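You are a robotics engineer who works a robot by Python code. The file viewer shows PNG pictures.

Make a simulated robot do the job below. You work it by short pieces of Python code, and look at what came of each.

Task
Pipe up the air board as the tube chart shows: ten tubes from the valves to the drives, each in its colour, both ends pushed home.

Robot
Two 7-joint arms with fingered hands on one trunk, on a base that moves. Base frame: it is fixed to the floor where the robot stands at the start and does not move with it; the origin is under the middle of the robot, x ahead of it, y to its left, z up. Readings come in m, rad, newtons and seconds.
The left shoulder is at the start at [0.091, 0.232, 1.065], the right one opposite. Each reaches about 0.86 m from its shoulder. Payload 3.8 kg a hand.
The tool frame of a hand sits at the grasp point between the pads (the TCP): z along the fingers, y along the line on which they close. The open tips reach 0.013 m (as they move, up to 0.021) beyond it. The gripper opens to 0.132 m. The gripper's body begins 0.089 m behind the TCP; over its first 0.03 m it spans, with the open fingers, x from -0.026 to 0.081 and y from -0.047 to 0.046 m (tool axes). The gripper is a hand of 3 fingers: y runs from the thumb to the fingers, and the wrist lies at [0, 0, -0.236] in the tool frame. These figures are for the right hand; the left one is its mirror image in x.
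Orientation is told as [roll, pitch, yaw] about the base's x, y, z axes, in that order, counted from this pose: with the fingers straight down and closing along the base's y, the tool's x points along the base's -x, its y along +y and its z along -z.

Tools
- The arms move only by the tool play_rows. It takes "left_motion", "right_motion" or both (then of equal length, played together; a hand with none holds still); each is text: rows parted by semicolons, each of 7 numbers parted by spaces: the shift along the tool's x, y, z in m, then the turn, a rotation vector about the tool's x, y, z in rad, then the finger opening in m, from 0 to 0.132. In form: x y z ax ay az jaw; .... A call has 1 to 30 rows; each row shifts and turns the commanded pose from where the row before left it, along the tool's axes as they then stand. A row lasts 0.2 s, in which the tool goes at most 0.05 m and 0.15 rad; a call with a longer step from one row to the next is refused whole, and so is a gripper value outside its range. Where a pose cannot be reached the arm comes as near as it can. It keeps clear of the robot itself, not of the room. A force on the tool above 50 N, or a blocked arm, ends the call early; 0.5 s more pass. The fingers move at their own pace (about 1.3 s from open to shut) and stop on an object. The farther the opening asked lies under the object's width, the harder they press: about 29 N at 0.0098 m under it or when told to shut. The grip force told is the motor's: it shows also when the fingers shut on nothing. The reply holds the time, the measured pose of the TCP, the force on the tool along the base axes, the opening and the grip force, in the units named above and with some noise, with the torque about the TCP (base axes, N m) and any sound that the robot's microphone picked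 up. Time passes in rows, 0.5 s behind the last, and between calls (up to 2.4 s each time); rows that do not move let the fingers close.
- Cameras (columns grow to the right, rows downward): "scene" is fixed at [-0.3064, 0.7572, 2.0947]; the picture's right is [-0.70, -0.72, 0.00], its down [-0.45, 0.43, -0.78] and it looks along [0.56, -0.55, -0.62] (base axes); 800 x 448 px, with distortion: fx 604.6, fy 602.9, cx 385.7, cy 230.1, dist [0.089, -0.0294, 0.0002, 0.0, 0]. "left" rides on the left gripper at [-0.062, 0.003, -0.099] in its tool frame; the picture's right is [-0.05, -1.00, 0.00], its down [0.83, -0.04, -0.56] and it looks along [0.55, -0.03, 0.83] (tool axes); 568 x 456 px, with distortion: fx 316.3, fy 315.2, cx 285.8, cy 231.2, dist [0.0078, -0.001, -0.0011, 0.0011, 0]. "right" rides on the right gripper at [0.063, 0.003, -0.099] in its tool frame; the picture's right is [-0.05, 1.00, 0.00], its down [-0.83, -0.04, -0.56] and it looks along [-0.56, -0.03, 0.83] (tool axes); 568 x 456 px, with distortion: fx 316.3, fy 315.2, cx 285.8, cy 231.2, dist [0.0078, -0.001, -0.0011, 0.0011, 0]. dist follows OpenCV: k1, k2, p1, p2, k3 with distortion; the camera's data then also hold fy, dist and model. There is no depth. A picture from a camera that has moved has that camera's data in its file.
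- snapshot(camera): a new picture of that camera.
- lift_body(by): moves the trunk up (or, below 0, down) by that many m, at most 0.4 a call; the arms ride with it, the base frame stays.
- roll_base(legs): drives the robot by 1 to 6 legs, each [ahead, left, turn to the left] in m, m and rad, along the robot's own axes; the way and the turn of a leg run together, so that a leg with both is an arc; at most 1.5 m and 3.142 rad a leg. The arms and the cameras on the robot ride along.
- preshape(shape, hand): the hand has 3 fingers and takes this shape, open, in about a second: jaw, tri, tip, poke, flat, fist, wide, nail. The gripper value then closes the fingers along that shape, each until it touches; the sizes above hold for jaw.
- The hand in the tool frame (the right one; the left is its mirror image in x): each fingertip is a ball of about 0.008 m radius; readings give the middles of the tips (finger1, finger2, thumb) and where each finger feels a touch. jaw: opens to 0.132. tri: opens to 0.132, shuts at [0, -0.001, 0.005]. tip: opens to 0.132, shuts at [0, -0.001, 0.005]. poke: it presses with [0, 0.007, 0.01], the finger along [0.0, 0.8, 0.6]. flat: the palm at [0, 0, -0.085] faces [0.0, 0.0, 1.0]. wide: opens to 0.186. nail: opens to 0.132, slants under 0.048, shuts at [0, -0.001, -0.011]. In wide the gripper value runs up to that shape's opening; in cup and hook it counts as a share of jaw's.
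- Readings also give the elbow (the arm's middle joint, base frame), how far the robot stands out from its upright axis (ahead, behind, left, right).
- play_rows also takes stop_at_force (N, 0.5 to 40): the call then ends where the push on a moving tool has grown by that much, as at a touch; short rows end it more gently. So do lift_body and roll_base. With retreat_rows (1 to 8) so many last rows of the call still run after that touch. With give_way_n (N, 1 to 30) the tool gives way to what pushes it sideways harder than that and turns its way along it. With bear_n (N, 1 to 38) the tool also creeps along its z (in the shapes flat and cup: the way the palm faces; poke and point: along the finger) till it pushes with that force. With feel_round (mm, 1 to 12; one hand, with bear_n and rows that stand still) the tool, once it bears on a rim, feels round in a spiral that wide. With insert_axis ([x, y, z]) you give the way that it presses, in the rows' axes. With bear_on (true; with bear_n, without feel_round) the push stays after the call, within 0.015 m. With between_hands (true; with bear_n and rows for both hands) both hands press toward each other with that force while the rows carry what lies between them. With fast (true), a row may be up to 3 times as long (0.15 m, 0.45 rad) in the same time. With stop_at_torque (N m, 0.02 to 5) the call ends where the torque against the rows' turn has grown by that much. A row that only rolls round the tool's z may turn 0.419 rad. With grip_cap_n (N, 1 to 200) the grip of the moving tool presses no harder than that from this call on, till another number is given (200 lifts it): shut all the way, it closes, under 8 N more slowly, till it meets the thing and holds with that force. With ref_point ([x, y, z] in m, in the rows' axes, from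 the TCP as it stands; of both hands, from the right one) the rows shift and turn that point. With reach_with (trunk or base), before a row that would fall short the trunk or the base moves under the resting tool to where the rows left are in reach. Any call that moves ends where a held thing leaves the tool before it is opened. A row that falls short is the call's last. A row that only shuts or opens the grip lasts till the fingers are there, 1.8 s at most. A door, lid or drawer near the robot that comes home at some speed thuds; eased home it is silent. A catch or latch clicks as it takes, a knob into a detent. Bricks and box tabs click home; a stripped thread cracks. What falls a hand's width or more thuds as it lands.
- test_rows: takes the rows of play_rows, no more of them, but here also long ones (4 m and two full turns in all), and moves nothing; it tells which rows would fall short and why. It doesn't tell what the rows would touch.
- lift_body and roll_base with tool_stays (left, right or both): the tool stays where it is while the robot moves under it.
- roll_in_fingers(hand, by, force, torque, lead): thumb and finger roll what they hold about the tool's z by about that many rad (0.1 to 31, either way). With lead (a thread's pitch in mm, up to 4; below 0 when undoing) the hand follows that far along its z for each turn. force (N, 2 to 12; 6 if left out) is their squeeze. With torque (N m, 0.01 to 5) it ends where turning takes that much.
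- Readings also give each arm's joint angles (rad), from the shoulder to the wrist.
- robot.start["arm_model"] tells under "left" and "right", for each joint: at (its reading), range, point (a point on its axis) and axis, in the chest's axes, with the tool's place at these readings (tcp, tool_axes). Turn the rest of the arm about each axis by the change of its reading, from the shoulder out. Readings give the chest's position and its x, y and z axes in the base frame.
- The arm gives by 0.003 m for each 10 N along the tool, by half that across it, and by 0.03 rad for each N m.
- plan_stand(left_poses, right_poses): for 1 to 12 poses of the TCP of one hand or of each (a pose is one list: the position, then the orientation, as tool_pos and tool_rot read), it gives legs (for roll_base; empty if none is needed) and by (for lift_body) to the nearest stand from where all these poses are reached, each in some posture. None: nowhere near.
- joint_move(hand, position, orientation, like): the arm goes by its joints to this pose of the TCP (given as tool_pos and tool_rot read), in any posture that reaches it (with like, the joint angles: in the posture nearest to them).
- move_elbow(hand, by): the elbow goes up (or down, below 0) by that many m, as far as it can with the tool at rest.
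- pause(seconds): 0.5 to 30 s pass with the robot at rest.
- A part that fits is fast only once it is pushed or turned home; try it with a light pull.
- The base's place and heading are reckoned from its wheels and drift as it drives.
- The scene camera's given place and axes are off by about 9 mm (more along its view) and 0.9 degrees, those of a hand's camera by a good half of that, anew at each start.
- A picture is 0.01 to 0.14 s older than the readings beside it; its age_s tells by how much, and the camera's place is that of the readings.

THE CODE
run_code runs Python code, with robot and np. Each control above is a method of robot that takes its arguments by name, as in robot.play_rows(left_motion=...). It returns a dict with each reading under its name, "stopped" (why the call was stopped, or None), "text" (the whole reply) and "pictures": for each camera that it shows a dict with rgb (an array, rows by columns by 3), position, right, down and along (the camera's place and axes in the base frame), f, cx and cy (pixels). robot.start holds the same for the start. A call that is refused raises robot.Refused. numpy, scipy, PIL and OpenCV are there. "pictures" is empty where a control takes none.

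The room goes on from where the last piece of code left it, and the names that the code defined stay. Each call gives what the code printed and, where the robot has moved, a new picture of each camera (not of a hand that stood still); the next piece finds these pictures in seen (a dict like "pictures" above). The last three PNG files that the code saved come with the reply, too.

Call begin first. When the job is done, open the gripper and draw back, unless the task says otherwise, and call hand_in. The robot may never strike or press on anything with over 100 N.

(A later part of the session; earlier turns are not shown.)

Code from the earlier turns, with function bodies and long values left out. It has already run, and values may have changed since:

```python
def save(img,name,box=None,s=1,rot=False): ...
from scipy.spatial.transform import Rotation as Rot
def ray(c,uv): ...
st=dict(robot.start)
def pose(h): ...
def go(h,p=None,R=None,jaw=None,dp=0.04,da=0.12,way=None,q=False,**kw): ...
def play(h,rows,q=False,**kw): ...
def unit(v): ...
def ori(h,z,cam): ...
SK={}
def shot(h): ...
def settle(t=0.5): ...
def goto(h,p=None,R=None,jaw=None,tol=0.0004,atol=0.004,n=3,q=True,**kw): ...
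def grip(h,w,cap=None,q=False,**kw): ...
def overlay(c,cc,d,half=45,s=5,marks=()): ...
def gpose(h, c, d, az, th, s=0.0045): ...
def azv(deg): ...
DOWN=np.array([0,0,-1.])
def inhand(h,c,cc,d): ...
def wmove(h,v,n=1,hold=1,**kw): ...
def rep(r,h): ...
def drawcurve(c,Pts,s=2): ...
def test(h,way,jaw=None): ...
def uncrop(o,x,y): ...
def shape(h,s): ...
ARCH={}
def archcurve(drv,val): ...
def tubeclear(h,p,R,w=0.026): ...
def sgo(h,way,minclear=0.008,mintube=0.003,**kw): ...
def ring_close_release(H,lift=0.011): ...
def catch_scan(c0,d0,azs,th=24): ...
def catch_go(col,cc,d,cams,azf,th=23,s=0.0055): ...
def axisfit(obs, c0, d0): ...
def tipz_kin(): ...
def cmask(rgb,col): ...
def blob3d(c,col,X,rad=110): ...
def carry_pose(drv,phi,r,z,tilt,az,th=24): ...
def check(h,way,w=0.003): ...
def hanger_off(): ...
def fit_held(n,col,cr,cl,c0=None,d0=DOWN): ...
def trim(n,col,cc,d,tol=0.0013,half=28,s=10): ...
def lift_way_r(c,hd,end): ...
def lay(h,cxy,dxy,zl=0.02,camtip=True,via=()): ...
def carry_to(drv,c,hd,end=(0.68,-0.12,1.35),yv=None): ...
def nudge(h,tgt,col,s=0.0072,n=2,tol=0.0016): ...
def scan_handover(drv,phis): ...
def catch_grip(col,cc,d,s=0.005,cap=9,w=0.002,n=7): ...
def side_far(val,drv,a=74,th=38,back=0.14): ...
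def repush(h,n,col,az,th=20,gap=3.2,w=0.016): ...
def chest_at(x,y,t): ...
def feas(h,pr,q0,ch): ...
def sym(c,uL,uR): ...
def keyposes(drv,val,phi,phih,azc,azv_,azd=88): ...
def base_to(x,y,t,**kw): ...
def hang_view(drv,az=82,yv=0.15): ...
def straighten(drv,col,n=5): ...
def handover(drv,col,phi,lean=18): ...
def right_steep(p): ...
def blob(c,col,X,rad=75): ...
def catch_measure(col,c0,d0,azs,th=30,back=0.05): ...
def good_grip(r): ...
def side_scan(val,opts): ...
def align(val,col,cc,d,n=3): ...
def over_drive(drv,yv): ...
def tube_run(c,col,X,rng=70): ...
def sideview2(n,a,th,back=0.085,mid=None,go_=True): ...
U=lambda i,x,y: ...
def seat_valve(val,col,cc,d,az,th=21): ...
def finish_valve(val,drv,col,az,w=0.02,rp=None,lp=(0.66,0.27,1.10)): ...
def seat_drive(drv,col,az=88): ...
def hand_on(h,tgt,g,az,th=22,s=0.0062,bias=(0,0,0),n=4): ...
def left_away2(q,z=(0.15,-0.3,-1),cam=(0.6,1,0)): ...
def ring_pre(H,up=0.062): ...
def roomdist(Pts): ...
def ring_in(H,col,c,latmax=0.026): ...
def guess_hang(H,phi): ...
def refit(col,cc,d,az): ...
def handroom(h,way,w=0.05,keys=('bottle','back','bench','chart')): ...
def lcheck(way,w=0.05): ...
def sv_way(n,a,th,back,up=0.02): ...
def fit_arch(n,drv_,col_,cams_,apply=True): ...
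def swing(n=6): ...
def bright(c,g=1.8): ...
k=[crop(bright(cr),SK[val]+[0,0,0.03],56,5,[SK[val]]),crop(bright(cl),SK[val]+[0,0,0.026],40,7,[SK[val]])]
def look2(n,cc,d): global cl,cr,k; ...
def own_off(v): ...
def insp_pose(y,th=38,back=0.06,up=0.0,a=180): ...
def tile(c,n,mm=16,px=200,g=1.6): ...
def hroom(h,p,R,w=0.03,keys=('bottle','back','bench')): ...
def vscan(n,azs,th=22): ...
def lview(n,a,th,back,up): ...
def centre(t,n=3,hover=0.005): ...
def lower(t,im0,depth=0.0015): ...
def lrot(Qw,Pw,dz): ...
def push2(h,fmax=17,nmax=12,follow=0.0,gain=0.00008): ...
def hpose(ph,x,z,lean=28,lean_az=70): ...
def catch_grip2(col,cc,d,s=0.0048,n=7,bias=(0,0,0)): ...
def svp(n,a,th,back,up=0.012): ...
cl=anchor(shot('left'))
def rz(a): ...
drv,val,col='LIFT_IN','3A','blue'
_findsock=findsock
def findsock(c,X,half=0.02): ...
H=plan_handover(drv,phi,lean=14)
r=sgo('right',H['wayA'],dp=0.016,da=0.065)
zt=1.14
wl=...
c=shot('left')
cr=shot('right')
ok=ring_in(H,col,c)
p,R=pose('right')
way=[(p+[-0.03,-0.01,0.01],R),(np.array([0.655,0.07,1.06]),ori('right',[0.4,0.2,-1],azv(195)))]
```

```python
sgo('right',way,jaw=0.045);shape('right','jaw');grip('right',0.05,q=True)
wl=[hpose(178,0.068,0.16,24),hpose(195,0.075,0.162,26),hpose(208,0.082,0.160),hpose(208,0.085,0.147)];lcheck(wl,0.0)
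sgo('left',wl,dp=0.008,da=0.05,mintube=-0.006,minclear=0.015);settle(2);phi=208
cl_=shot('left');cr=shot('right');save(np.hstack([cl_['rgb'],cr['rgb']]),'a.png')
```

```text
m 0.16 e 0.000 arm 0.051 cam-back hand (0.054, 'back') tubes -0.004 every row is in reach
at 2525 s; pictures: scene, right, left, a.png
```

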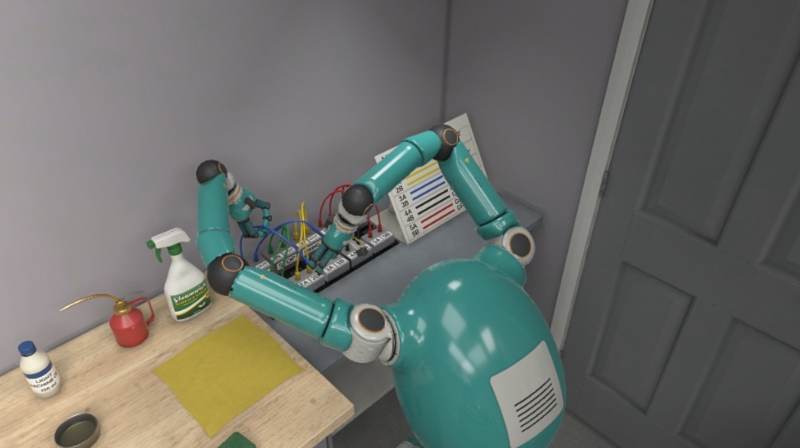

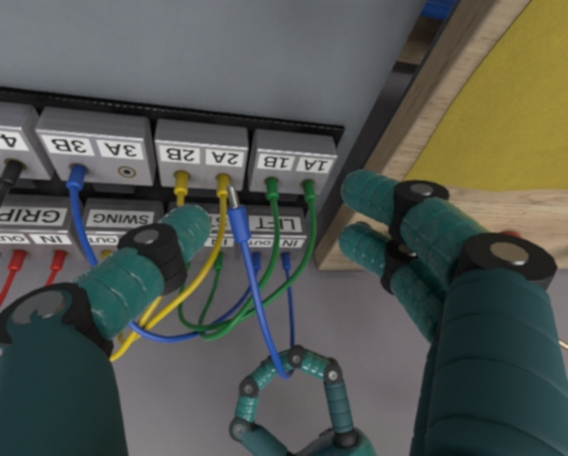

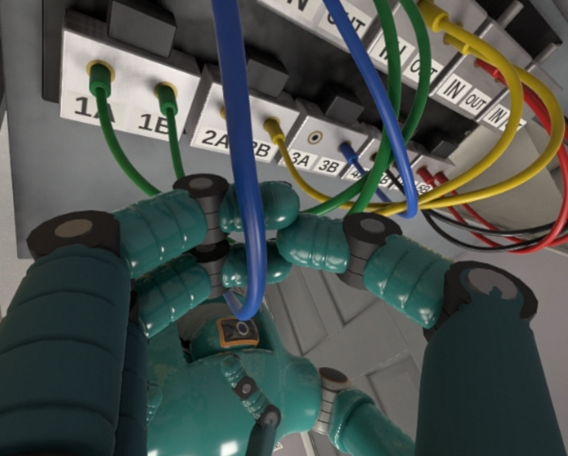

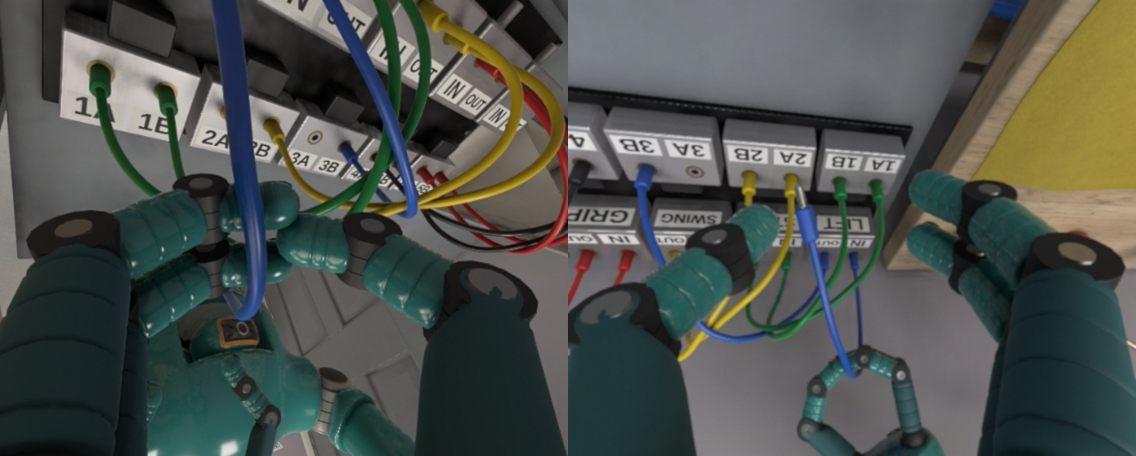

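```python
o,dd=ray(cr,np.array([239,223.]));ss=np.linspace(0.08,0.3,400);Ps=o+np.outer(ss,dd);i=np.argmin(np.abs(np.linalg.norm((Ps-SK[drv])[:,:2],axis=1)-0.224));c0=Ps[i];ph=np.degrees(np.arctan2(*(c0-SK[drv])[1::-1]))%360;print(c0,ph)
d0=azv(ph)*np.sin(np.radians(45))+DOWN*np.cos(np.radians(45))
catch_scan(c0,d0,(200,218,236),30)
cams,cc,d,e=catch_measure(col,c0,d0,(203,238),th=33)
print(np.degrees(np.arccos(-d[2])),np.degrees(np.arctan2(d[1],d[0]))%360,st['right_joint angles']);catch_scan(cc,d,(212,220,228),27)
```

```text
[0.7402 0.0675 1.0014] 202.52312280551038
track right margin 0.00 err 0.0029 clear 0.184 fore-back [ 2.54  0.02 -1.36  0.53  2.04 -2.   -0.87] [ 0.62 -0.14  1.17]
   200 every row is in reach (np.float64(0.05635357217603601), '2A at z1.01 toolz -31')
track right margin 0.06 err 0.0001 clear 0.166 upper-chart [ 2.46  0.13 -1.26  0.67  2.07 -1.93 -1.06] [ 0.64 -0.17  1.16]
   218 every row is in reach (np.float64(0.04056117123408445), '2B at z1.01 toolz -45')
track right margin 0.07 err 0.0001 clear 0.139 upper-chart [ 2.39  0.17 -1.17  0.67  2.1  -1.91 -1.33] [ 0.66 -0.19  1.15]
   236 every row is in reach (np.float64(0.02517786253936919), '2A at z1.02 toolz -45')
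blob [0.7393 0.0648 1.0002] [0.0009 0.0009] fit [0.7391 0.0645 1.    ] [-0.6481 -0.2655 -0.7138] 0.12 ['0 rings dl=[0. 0. 0.] mm res 0.00 px', '1 rings dl=[ 0.4 -1.5  0.1] mm res 0.01 px']
44.45657892880913 202.2755748134318 [2.41, 0.41, -1.241, 1.005, 2.265, -1.803, -1.251]
track right margin 0.02 err 0.0001 clear 0.156 upper-chart [ 2.5   0.06 -1.33  0.53  2.09 -1.99 -1.06] [ 0.63 -0.15  1.16]
   212 every row is in reach (np.float64(0.0438417276940109), '2B at z1.01 toolz -45')
track right margin 0.04 err 0.0001 clear 0.157 upper-chart [ 2.47  0.09 -1.3   0.57  2.11 -1.97 -1.16] [ 0.64 -0.16  1.16]
   220 every row is in reach (np.float64(0.03686350730191673), '2B at z1.01 toolz -45')
track right margin 0.05 err 0.0001 clear 0.148 fore-back [ 2.44  0.11 -1.27  0.58  2.13 -1.95 -1.27] [ 0.64 -0.17  1.16]
   228 every row is in reach (np.float64(0.030796533086184522), '2B at z1.01 toolz -45')
at 2530 s; pictures: scene, right, b.png
```

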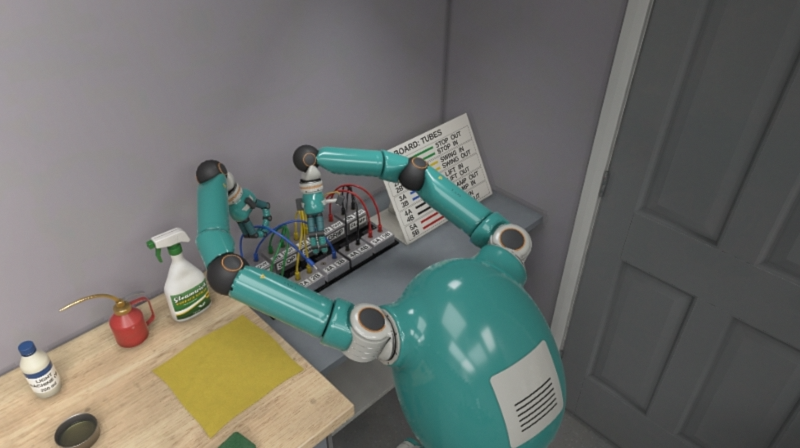

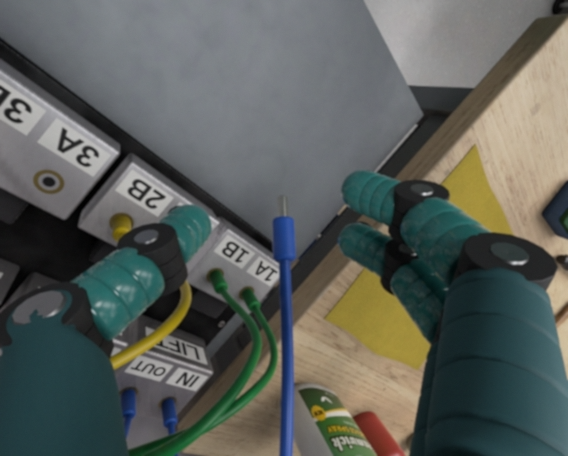

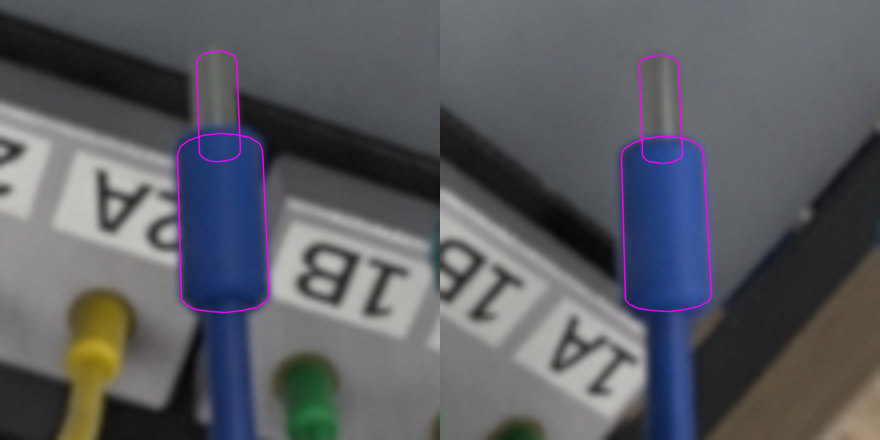

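```python
azf=222
q=catch_go(col,cc,d,cams,azf,28,0.005)
r=catch_grip2(col,cc,d,s=0.005,n=9,bias=np.array([0.0002,0,0.0]));print(good_grip(r))
```

```text
in hand [0.7 4.4 6.2] [ 0.5807 -0.0006  0.8142] fit shift [ 0.5 -1.9  1.1] 0.12 GP [0.     0.0027 0.0046]
 off [1.7 1.8 0.2] [ 0.47 -0.    0.88] 0.12
 off [-0.3  0.7 -2.8] [ 0.47 -0.    0.88] 0.12
 off [0.1 0.2 0.5] [ 0.47 -0.01  0.88] 0.12
  p [0.7454 0.0631 1.0098] F [0.2, 0.02, 0.0] w 0.0035 g 5.9   [[0.0077, 0.0056, 0.0072], [-0.0062, 0.0055, 0.0033], [0.0009, -0.0047, 0.0045]]
[[0.0127, 0.01, 0.0058], [-0.0119, 0.008, 0.0048], [-0.0001, -0.0106, 0.0044]]
True
at 2539 s; pictures: scene, right, a.png
```

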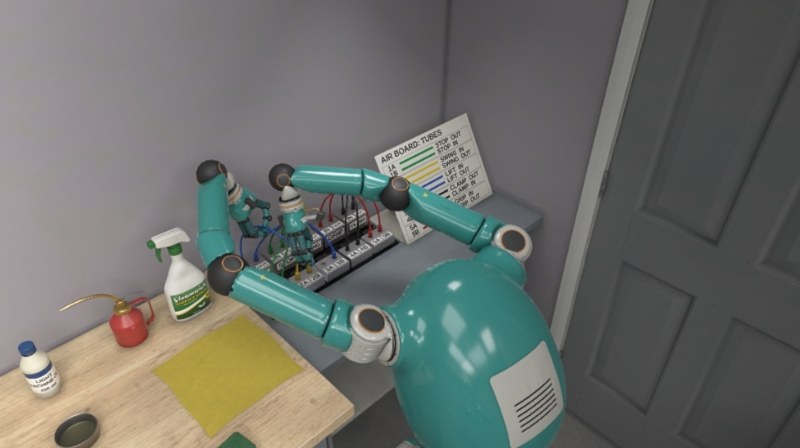

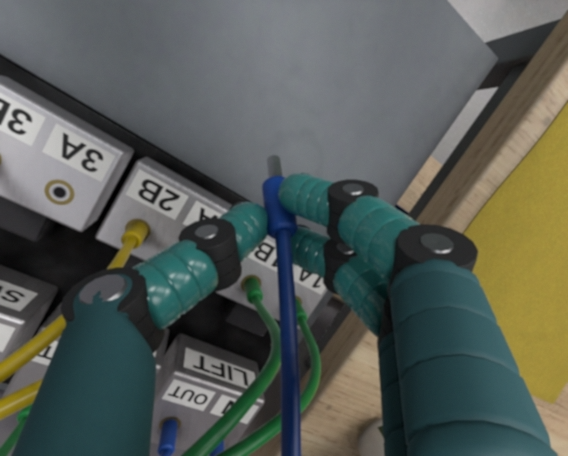

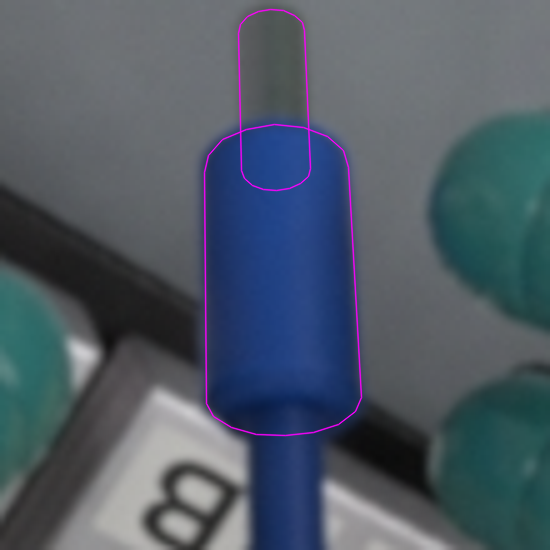

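```python
way=[carry_pose(drv,205,0.217,1.02,37,223,28)];check('right',way)
sgo('right',way,dp=0.008,da=0.05);r=settle();print(r['left_mean force'],r['right_mean force']);a=shot('left')
play('left',[[0,0,0,0,0,0,w] for w in (0.008,0.016,0.03,0.045,0.045,0.045)],q=True);r=settle();b=shot('left');rep(r,'right')
save(np.hstack([a['rgb'],b['rgb']]),'a.png')
```

```text
track right margin 0.13 err 0.0001 clear 0.166 fore-back [ 2.51  0.22 -1.31  0.78  2.11 -1.85 -1.14] [ 0.65 -0.19  1.18]
 chart (np.float64(0.3278),) tubes (np.float64(0.042707054471045294), '2A at z1.03 toolz -45') every row is in reach
[0.0, -0.35, -0.21] [-0.02, 0.29, -0.26]
  p [0.7542 0.0625 1.0316] F [0.34, 0.32, -0.29] w 0.0042 g 6.6   [[0.0074, 0.0057, 0.007], [-0.0061, 0.0049, 0.0039], [0.0007, -0.0031, 0.0034]]
at 2544 s; pictures: scene, right, left, a.png
```

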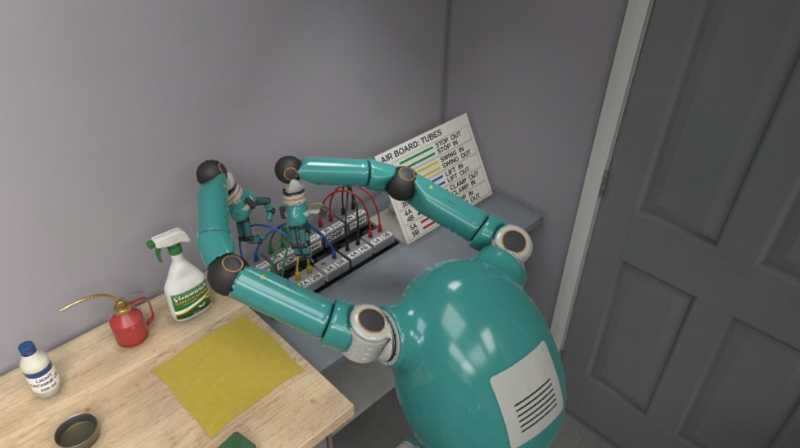

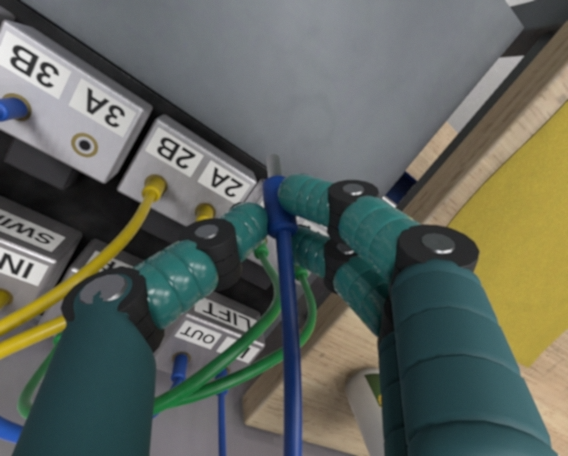

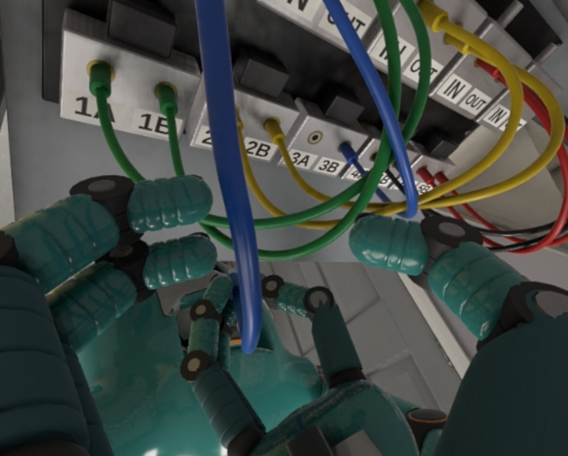

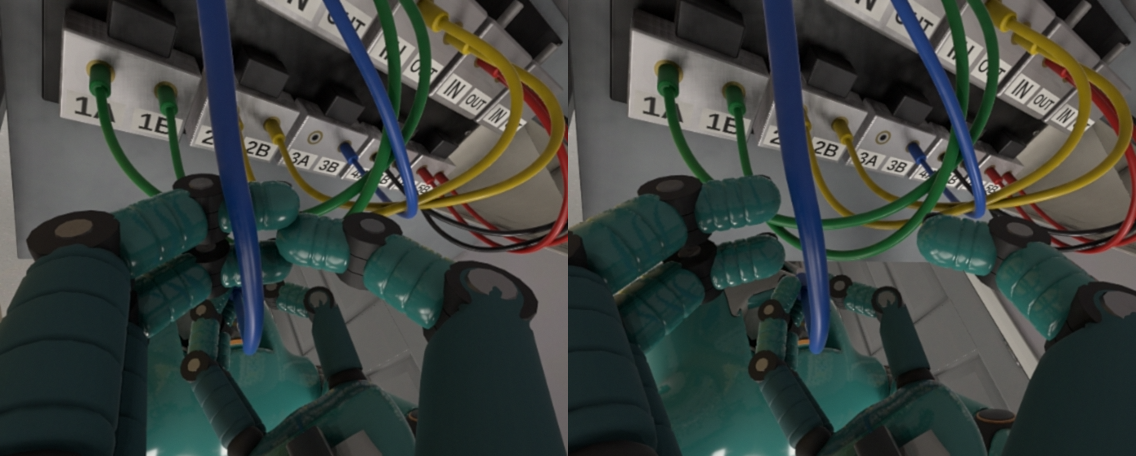

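```python
p,R=pose('left');wl=[(p+R[:,1]*0.008-R[:,2]*0.008,R),(p+R[:,1]*0.008-R[:,2]*0.04,R),(p+R[:,1]*0.006-R[:,2]*0.06,R)];lcheck(wl,0.045)
sgo('left',wl[:2],jaw=0.045,dp=0.008,mintube=-0.006);r=settle();rep(r,'right');a=shot('left')
sgo('left',wl[2:],jaw=0.045,dp=0.01);settle();cl_=shot('left');cr=shot('right')
for n,dv,cl2 in (('2B','SWING_OUT','yellow'),('3B','LIFT_OUT','blue')): fit_arch(n,dv,cl2,[cl_,cr,a],apply=(n=='2B'))
for a_ in (225,232,240,248,255):
    print(a_,[(round(x[0]*1000),x[1]) for x in [tubeclear('right',*gpose('right',SK[val]+[0,0,z],DOWN,azv(a_),np.radians(th),0.005),0.004) for z,th in ((0.04,22),(0.03,15),(0.011,15))]])
```

```text
m 0.12 e 0.000 arm 0.053 fore-bottle hand (0.06, 'back') tubes 0.002 every row is in reach
  p [0.7542 0.0625 1.0316] F [-0.31, -0.22, -0.33] w 0.0042 g 6.2   [[0.0062, 0.0062, 0.0072], [-0.0056, 0.0048, 0.0025], [0.0017, -0.0036, 0.0033]]
2B [ -5.   0. -19.  10.] 118 vs 329
3B [-3. -3. 16.  2.] 285 vs 385
225 [(-5, '3B at z0.97 toolz -31'), (0, '3B at z0.97 toolz -38'), (-3, '3B at z0.97 toolz -68')]
232 [(-2, '3B at z0.97 toolz -31'), (2, '3B at z0.98 toolz -56'), (-2, '3B at z0.98 toolz -79')]
240 [(2, '3B at z0.97 toolz -31'), (2, '3B at z0.99 toolz -68'), (-1, '3B at z0.98 toolz -79')]
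248 [(6, '3B at z0.98 toolz -31'), (3, '3B at z1.00 toolz -68'), (-1, '3B at z1.00 toolz -112')]
255 [(8, '3B at z1.00 toolz -68'), (3, '3B at z1.00 toolz -79'), (-3, '3B at z1.00 toolz -112')]
at 2548 s; pictures: scene, left
```

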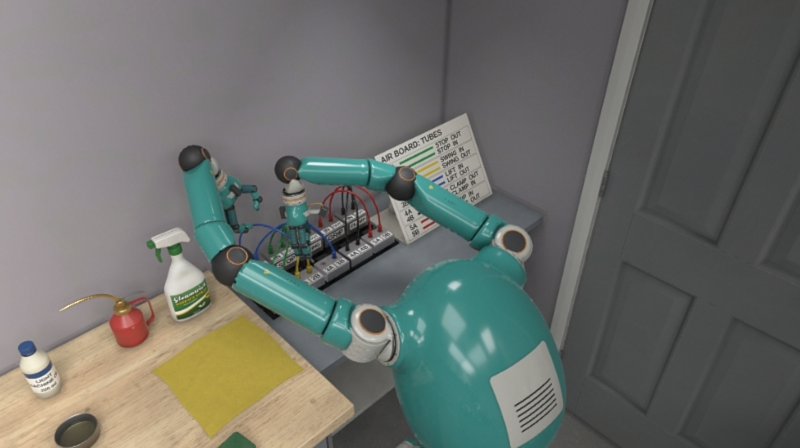

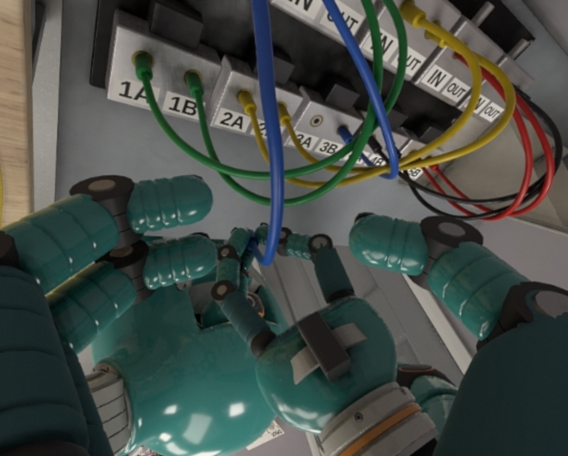

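```python
A=archcurve('LIFT_OUT','3B');ARCH['3B']=A+np.outer(np.sin(np.linspace(0,np.pi,len(A)))**2,[0,0,0.016])
for a_ in (168,176,184,192,200):
    print(a_,[(round(x[0]*1000),x[1]) for x in [tubeclear('right',*gpose('right',SK[val]+[0,0,z],DOWN,azv(a_),np.radians(th),0.005),0.004) for z,th in ((0.04,24),(0.03,18),(0.011,18))]])
az=182
way=[carry_pose(drv,215,0.22,1.02,34,212,27),carry_pose(drv,226,0.226,1.012,27,200,27),carry_pose(drv,231,0.236,0.985,17,190,26),carry_pose(drv,232,0.235,0.957,7,184,25),gpose('right',SK[val]+[0,0,0.040],DOWN,azv(az),np.radians(24),0.005)]
for i in range(1,6): print(i,tubeclear('right',*way[i-1],0.003))
check('right',way)
```

```text
168 [(5, '2B at z0.99 toolz -47'), (5, '2B at z0.98 toolz -47'), (6, '2B at z0.96 toolz -47')]
176 [(6, '3B at z0.96 toolz -24'), (3, '3B at z0.95 toolz -24'), (2, '3B at z0.94 toolz -31')]
184 [(2, '3B at z0.96 toolz -24'), (-1, '3B at z0.96 toolz -31'), (-3, '3B at z0.94 toolz -31')]
192 [(-3, '3B at z0.96 toolz -24'), (-6, '3B at z0.96 toolz -31'), (-7, '3B at z0.94 toolz -38')]
200 [(-7, '3B at z0.96 toolz -24'), (-10, '3B at z0.96 toolz -31'), (-11, '3B at z0.94 toolz -38')]
1 (np.float64(0.04375014658201454), '2A at z1.00 toolz 5')
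2 (np.float64(0.021451792069379614), '2B at z1.00 toolz 5')
3 (np.float64(0.018468762324239826), '2B at z1.00 toolz -15')
4 (np.float64(0.016043230179778507), '2B at z0.99 toolz -23')
5 (np.float64(0.0030523641217431704), '3B at z0.96 toolz -24')
track right margin 0.14 err 0.0000 clear 0.112 cam-valves [ 2.39  0.65 -1.46  1.72  1.5  -1.43 -0.07] [ 0.67 -0.33  1.17]
 chart (np.float64(0.2215),) tubes (np.float64(0.0030523641217430836), '3B at z0.96 toolz -24') every row is in reach
at 2548 s; pictures: scene
```

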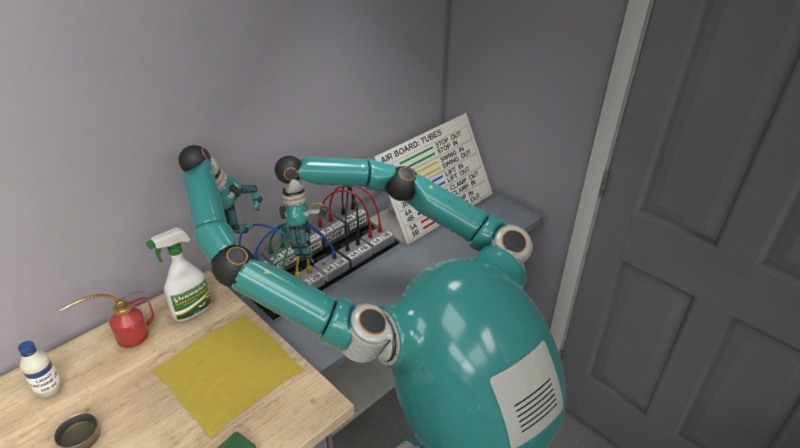

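```python
ims=[]
mid=((way[3][0]+way[4][0])/2,way[4][1])
for i,w_ in enumerate(way[:4]+[mid,way[4]]):
    sgo('right',[w_],dp=0.008,da=0.06,mintube=-0.002);r=settle();print(i,r['right_mean force'],r['right_grip_width'],r.get('right_touch'));ims.append(shot('left')['rgb'])
    if np.linalg.norm(r['right_mean force'])>1.5 or not good_grip(r) and r['right_grip_width']<0.001: break
save(np.hstack([ims[2],ims[-1]]) if len(ims)>2 else ims[-1],'a.png')
```

```text
0 [0.12, -0.19, -0.2] 0.0042 [[0.0068, 0.0061, 0.0079], [-0.005, 0.0048, 0.0034], [0.001, -0.0045, 0.0035]]
1 [0.26, 0.02, -0.28] 0.005 [[0.0073, 0.0063, 0.0071], [-0.0058, 0.0047, 0.0028], [0.0007, -0.0041, 0.003]]
2 [0.04, 0.08, 0.18] 0.005 [[0.0071, 0.0056, 0.0075], [-0.0063, 0.005, 0.0029], [0.0013, -0.0035, 0.0046]]
3 [-0.18, 0.06, -0.57] 0.005 [[0.0073, 0.006, 0.0065], [-0.0058, 0.0046, 0.0033], [0.0016, -0.0041, 0.0041]]
4 [-0.26, 0.23, -0.3] 0.005 [[0.008, 0.0059, 0.0061], [-0.0056, 0.005, 0.003], [0.001, -0.0037, 0.0046]]
5 [-0.24, -0.32, 0.24] 0.003 [[0.0069, 0.0057, 0.0077], [-0.0059, 0.0042, 0.0029], [0.0007, -0.0045, 0.0051]]
at 2558 s; pictures: scene, right, a.png
```

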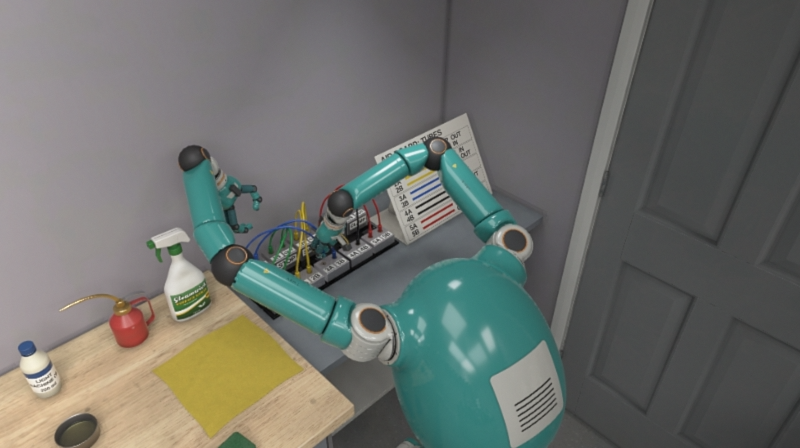

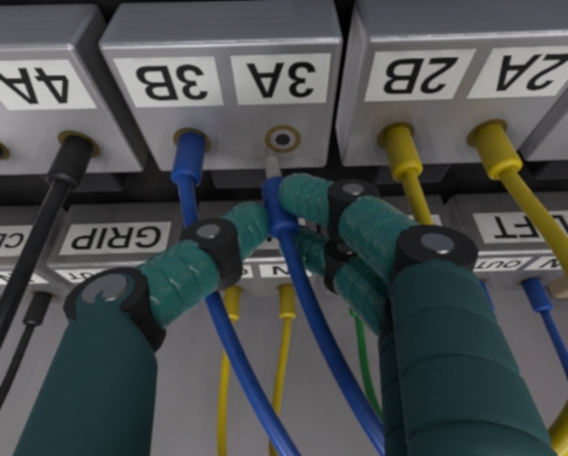

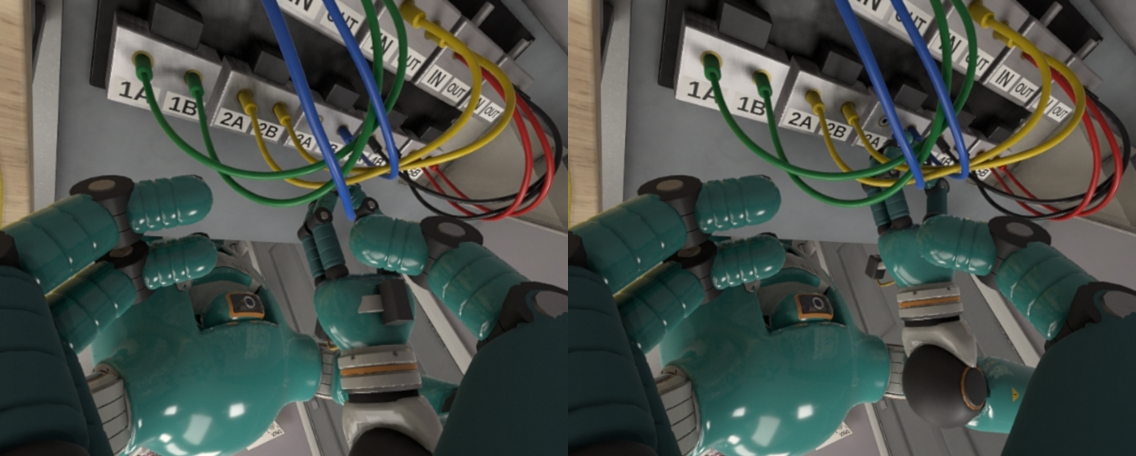

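```python
A=archcurve(drv,val);ARCH['3A_']=A+np.outer(np.sin(np.linspace(0,np.pi,len(A)))**2,[0,0,0.025])
wl=[(np.array([0.875,0.18,1.135]),ori('left',[0.14,-0.28,-1],azv(28))),(np.array([0.80,0.225,1.135]),ori('left',[0.22,-0.25,-1],azv(62))),(np.array([0.70,0.22,1.08]),ori('left',[0.25,-0.25,-1],azv(110)))]
for a,th,b in ((124,36,0.115),(128,36,0.105),(132,36,0.10),(128,40,0.115)):
    ps,Rs=svp(val,a,th,b,0.002);print(a,th,b,end=' ');lcheck(wl+[(ps+[-0.025,0.025,0.05],Rs),(ps,Rs)],0.04)
```

```text
124 36 0.115 m 0.10 e 0.000 arm 0.039 cam-bottle hand (0.042, 'bottle') tubes 0.021 every row is in reach
128 36 0.105 m 0.07 e 0.000 arm 0.039 cam-bottle hand (0.042, 'bottle') tubes 0.026 every row is in reach
132 36 0.1 m 0.03 e 0.000 arm 0.039 cam-bottle hand (0.042, 'bottle') tubes 0.033 every row is in reach
128 40 0.115 m 0.01 e 0.000 arm 0.039 cam-bottle hand (0.042, 'bottle') tubes 0.033 every row is in reach
at 2558 s; pictures: scene
```

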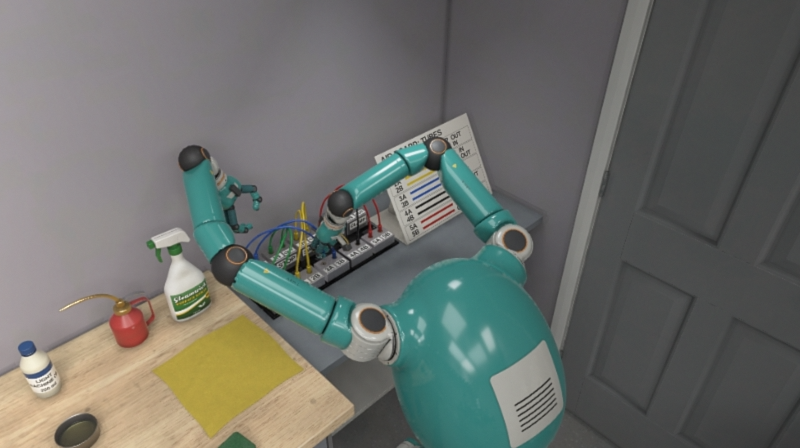

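```python
ps,Rs=svp(val,123,36,0.11,0.002);w_=wl+[(ps+[-0.025,0.025,0.05],Rs),(ps,Rs)];lcheck(w_,0.04)
sgo('left',w_,jaw=0.04,minclear=0.02);settle();rep(st,'right');ARCH.pop('3A_')
findsock=_findsock
look2(val,None,None)
```

```text
m 0.12 e 0.000 arm 0.039 cam-bottle hand (0.042, 'bottle') tubes 0.016 every row is in reach
  p [ 0.8158 -0.0358  0.9397] F [-0.36, 0.49, 0.23] w 0.0040 g 6.2   [[0.0069, 0.0066, 0.0057], [-0.0054, 0.0058, 0.003], [0.0013, -0.0031, 0.0037]]
1 rings dl=[-0.6 -0.8  0.8] mm res 0.03 px | 1 rings dl=[ 1.3 -2.2  1.1] mm res 0.01 px
at 2564 s; pictures: scene, left, a.png
```

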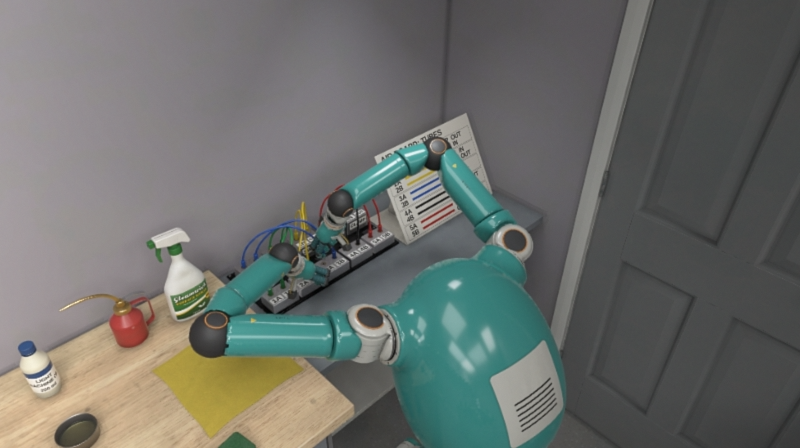

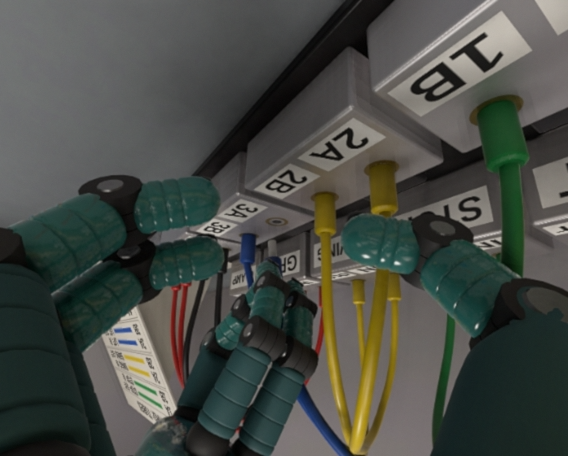

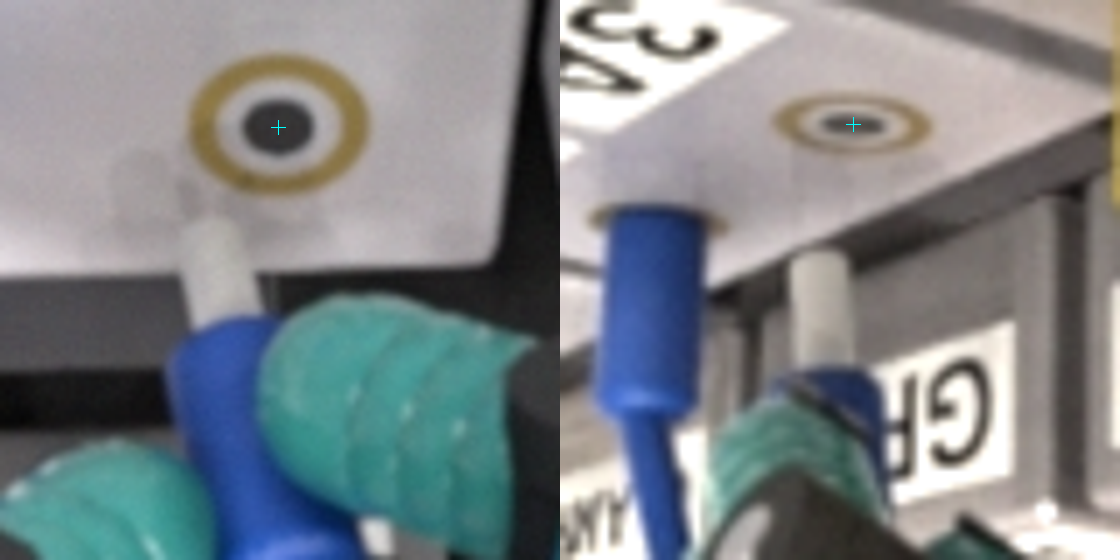

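```python
a,b=k[0][1],k[1][1]
obs=[(cr,uncrop(a,211,241),0.026),(cr,uncrop(a,228,320),None),(cr,(284.5,228),-0.011),(cl,uncrop(b,259,262),0.026),(cl,uncrop(b,265,362),None)]
cc,d=axisfit(obs,SK[val]+[0,0,0.04],DOWN);print('tip',np.round((cc+d*0.026-SK[val])*1000,1),d,inhand('right',cr,cc,d))
save(np.hstack([overlay(bright(cr),cc,d,70,4,[SK[val]]),overlay(bright(cl),cc,d,56,5,[SK[val]])]),'b.png')
```

```text
res [ 0.2 -0.1 -0.2  0.   0.1 -0.2 -0.   0.2]
tip [ 0.7 -6.4 13.6] [ 0.0213 -0.1698 -0.9852] (array([0.0044, 0.001 , 0.0096]), array([ 0.3819, -0.1714,  0.9082]))
at 2564 s; pictures: b.png
```

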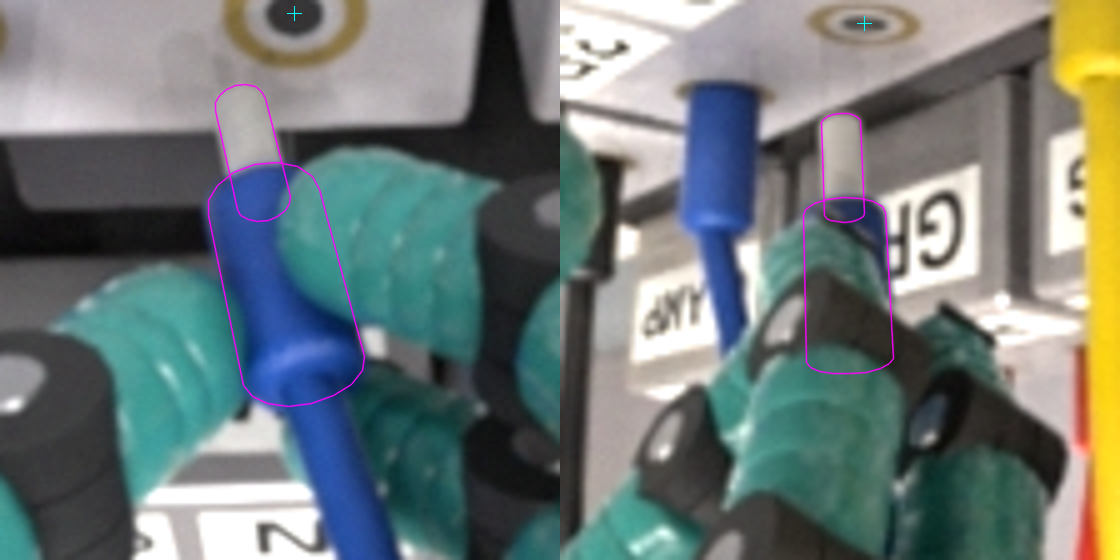

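```python
def upright2(n,cc,d,hh,gain=1.0,turn=0):
    p,R=pose('right');ax=np.cross(d,DOWN);ang=np.arcsin(np.linalg.norm(ax))*gain;Q=rz(turn)@Rot.from_rotvec(unit(ax)*ang).as_matrix()
    tip=cc+d*0.026;p2=SK[n]+[0,0,hh]+Q@(p-tip)-cr['dl']*0;R2=Q@R
    print(' turn %.1f deg, clear'%np.degrees(ang),tubeclear('right',p2,R2,0.003),tubeclear('right',p2-[0,0,0.02],R2,0.003),test('right',[(p2,R2)],0.002)[:80])
    go('right',p2+[0,0,0.003],R2,dp=0.005,da=0.04,q=True);goto('right',p2,R2,dp=0.004,n=2);settle()
    p3,R3=pose('right');Q=R3@R.T;return p3+Q@(cc-p),Q@d
cc1,d1=upright2(val,cc,d,0.005,1.0,-12)
look2(val,cc1,d1);print(np.round((cc1+d1*0.026-SK[val])*1000,1),d1);rep(st,'right')
```

```text
turn 9.9 deg, clear (np.float64(0.007239534234327321), '3B at z0.95 toolz -24') (np.float64(0.0070159521445455715), '3B at z0.93 toolz -31') every row is in reach
1 rings dl=[-0.5 -0.7  0.9] mm res 0.03 px | 1 rings dl=[ 0.2 -2.   0.4] mm res 0.03 px
[1.4 0.2 4.6] [ 0.001  -0.0008 -1.    ]
  p [ 0.8171 -0.035   0.9312] F [-0.5, 0.8, 0.7] w 0.0047 g 6.4   None
at 2568 s; pictures: scene, right, a.png
```

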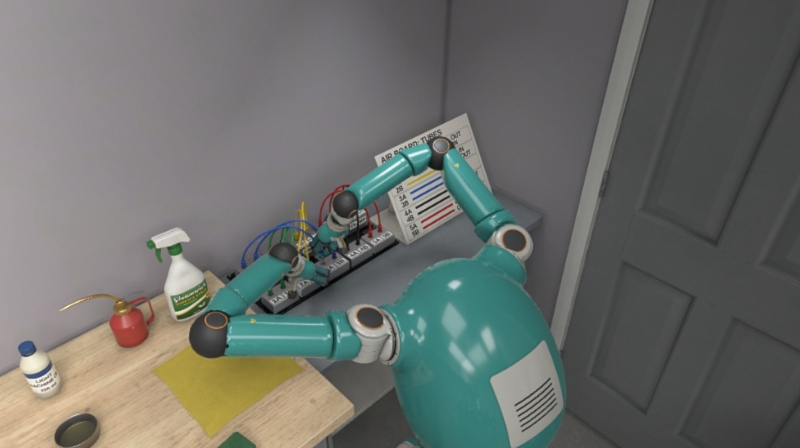

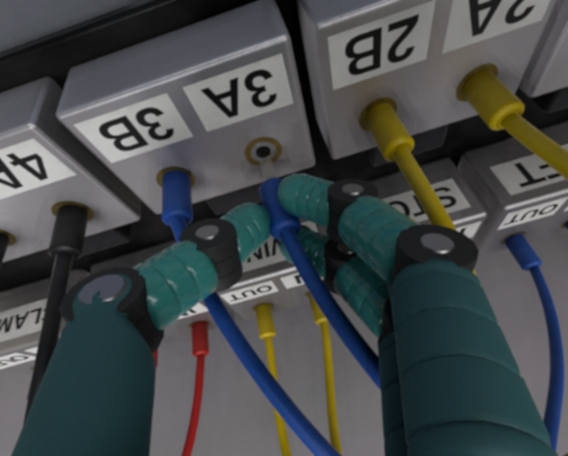

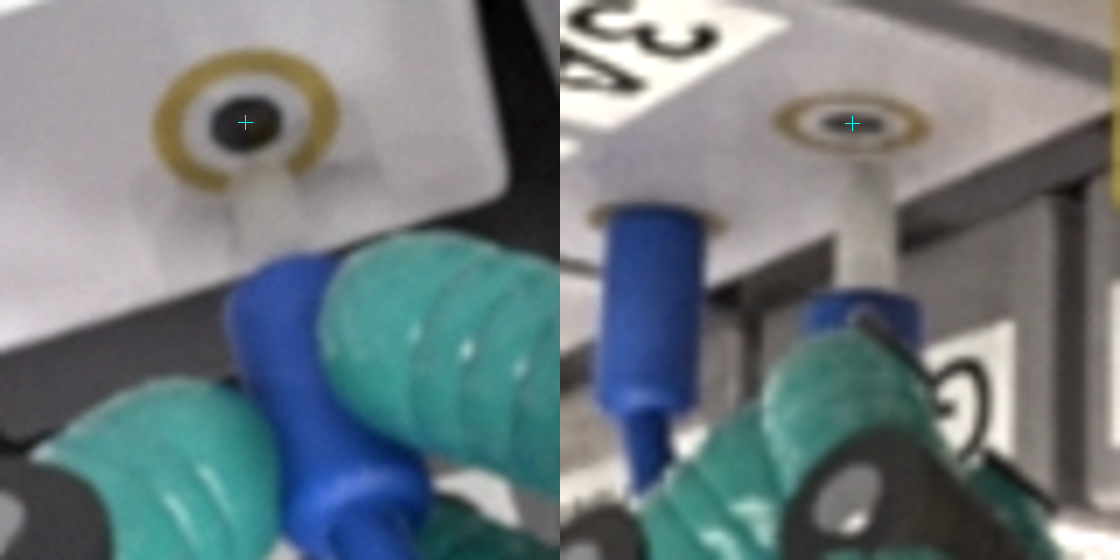

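```python
a,b=k[0][1],k[1][1]
obs=[(cr,uncrop(a,258,186),0.026),(cr,uncrop(a,276,254),None),(cr,uncrop(a,358,512),-0.011),(cl,uncrop(b,308,172),0.026),(cl,uncrop(b,304,280),None)]
cc,d=axisfit(obs,SK[val]+[0,0,0.03],DOWN);print('tip',np.round((cc+d*0.026-SK[val])*1000,1),d,inhand('right',cr,cc,d))
save(np.hstack([overlay(bright(cr),cc,d,70,4,[SK[val]]),overlay(bright(cl),cc,d,56,5,[SK[val]])]),'b.png')
```

```text
res [ 0.2 -0.1 -0.3  0.1 -0.1  0.1  0.4 -0.2]
tip [ 2.5 -0.6  5.5] [ 0.0074 -0.0535 -0.9985] (array([0.0027, 0.0015, 0.0092]), array([ 0.3636, -0.2212,  0.9049]))
at 2568 s; pictures: b.png
```

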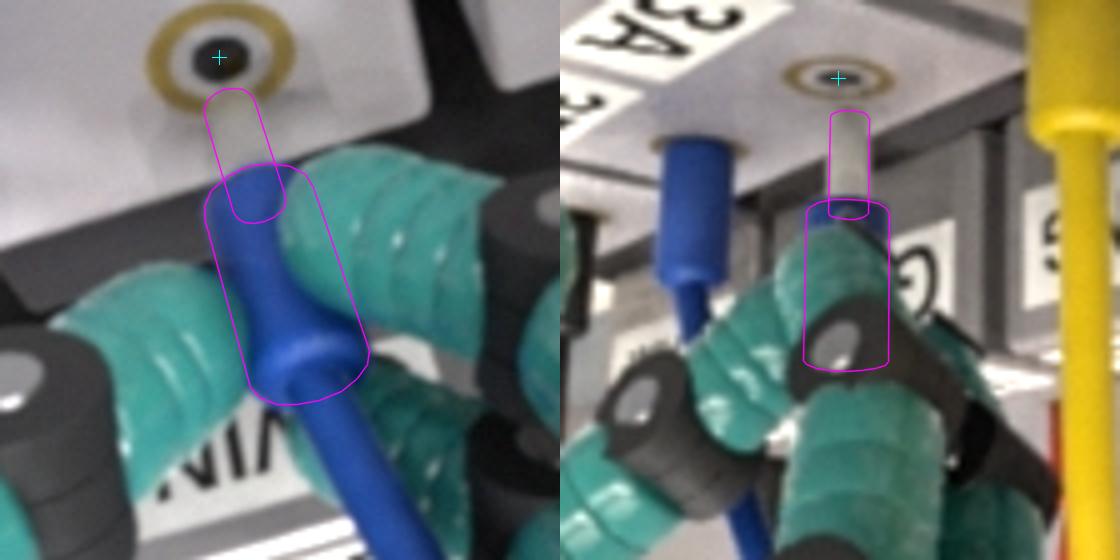

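```python
p,R=pose('right');ax=np.cross(d,DOWN);Q=Rot.from_rotvec(unit(ax)*np.radians(2.8)).as_matrix();tip=cc+d*0.026;p2=SK[val]+[0,0,0.003]+Q@(p-tip)
go('right',p2,Q@R,dp=0.003,da=0.02,q=True);settle()
p3,R3=pose('right');Q=R3@R.T;cc1,d1=p3+Q@(cc-p),Q@d
look2(val,cc1,d1);print(np.round((cc1+d1*0.026-SK[val])*1000,1),d1);rep(st,'right')
```

```text
2 rings dl=[ 1.  -2.8  0.7] mm res 0.40 px | 1 rings dl=[ 0.5 -0.8  0.5] mm res 0.02 px
[-0.8  1.5  3.4] [ 0.0057 -0.0051 -1.    ]
  p [ 0.8139 -0.0346  0.9291] F [0.1, 0.1, 0.0] w 0.0047 g 6.8   None
at 2570 s; pictures: scene, a.png
```

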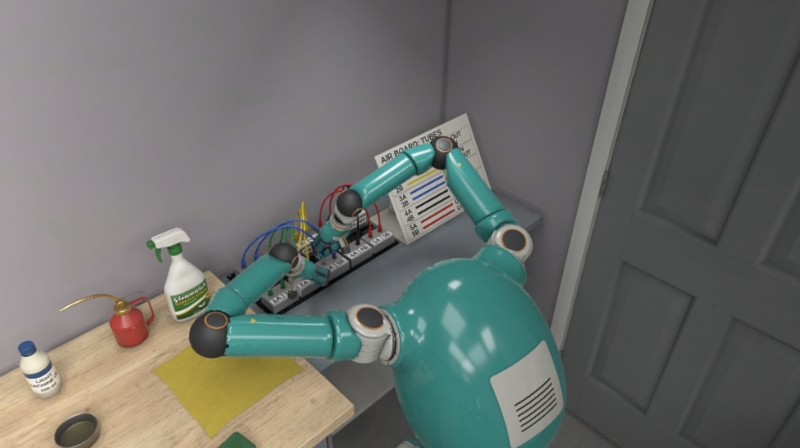

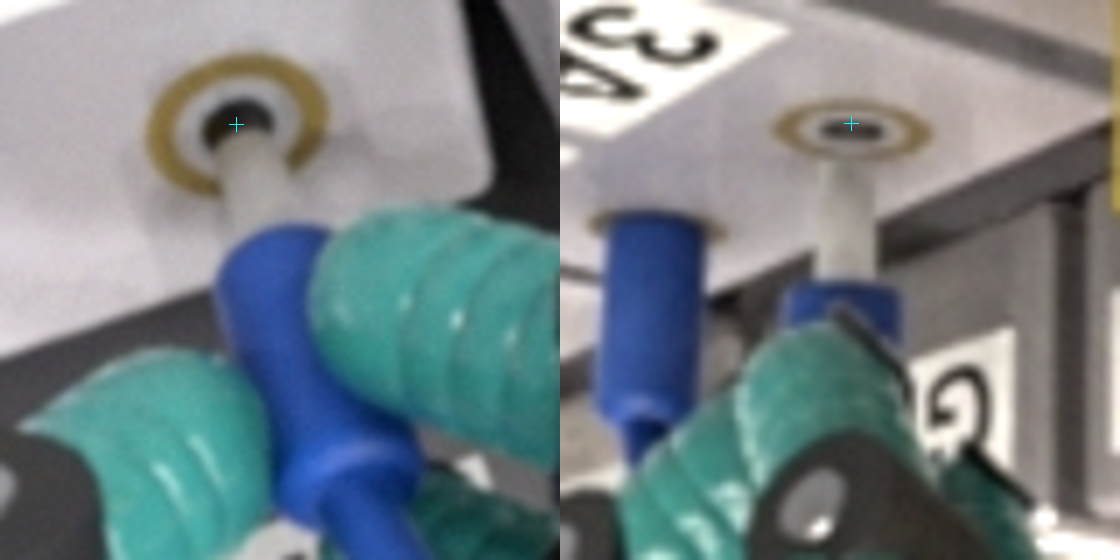

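```python
z0=pose('right')[0][2]
r=wmove('right',[0.0003,0,-0.0035],2,2);print('%.1f'%((r['right_tool_pos'][2]-z0)*1000),r['right_mean force'])
for i in range(2):
    r=wmove('right',[0,0,-0.003],1,2);print('%.1f'%((r['right_tool_pos'][2]-z0)*1000),r['right_mean force'])
    if r['right_mean force'][2]>3.5: break
look2(val,None,None)
```

```text
-3.3 [0.07, 0.11, 0.91]
-5.0 [0.05, 0.06, 1.65]
-8.3 [-0.08, -0.17, 3.56]
0 rings dl=[0. 0. 0.] mm res 0.00 px | 0 rings dl=[0. 0. 0.] mm res 0.00 px
at 2573 s; pictures: scene, right, a.png
```

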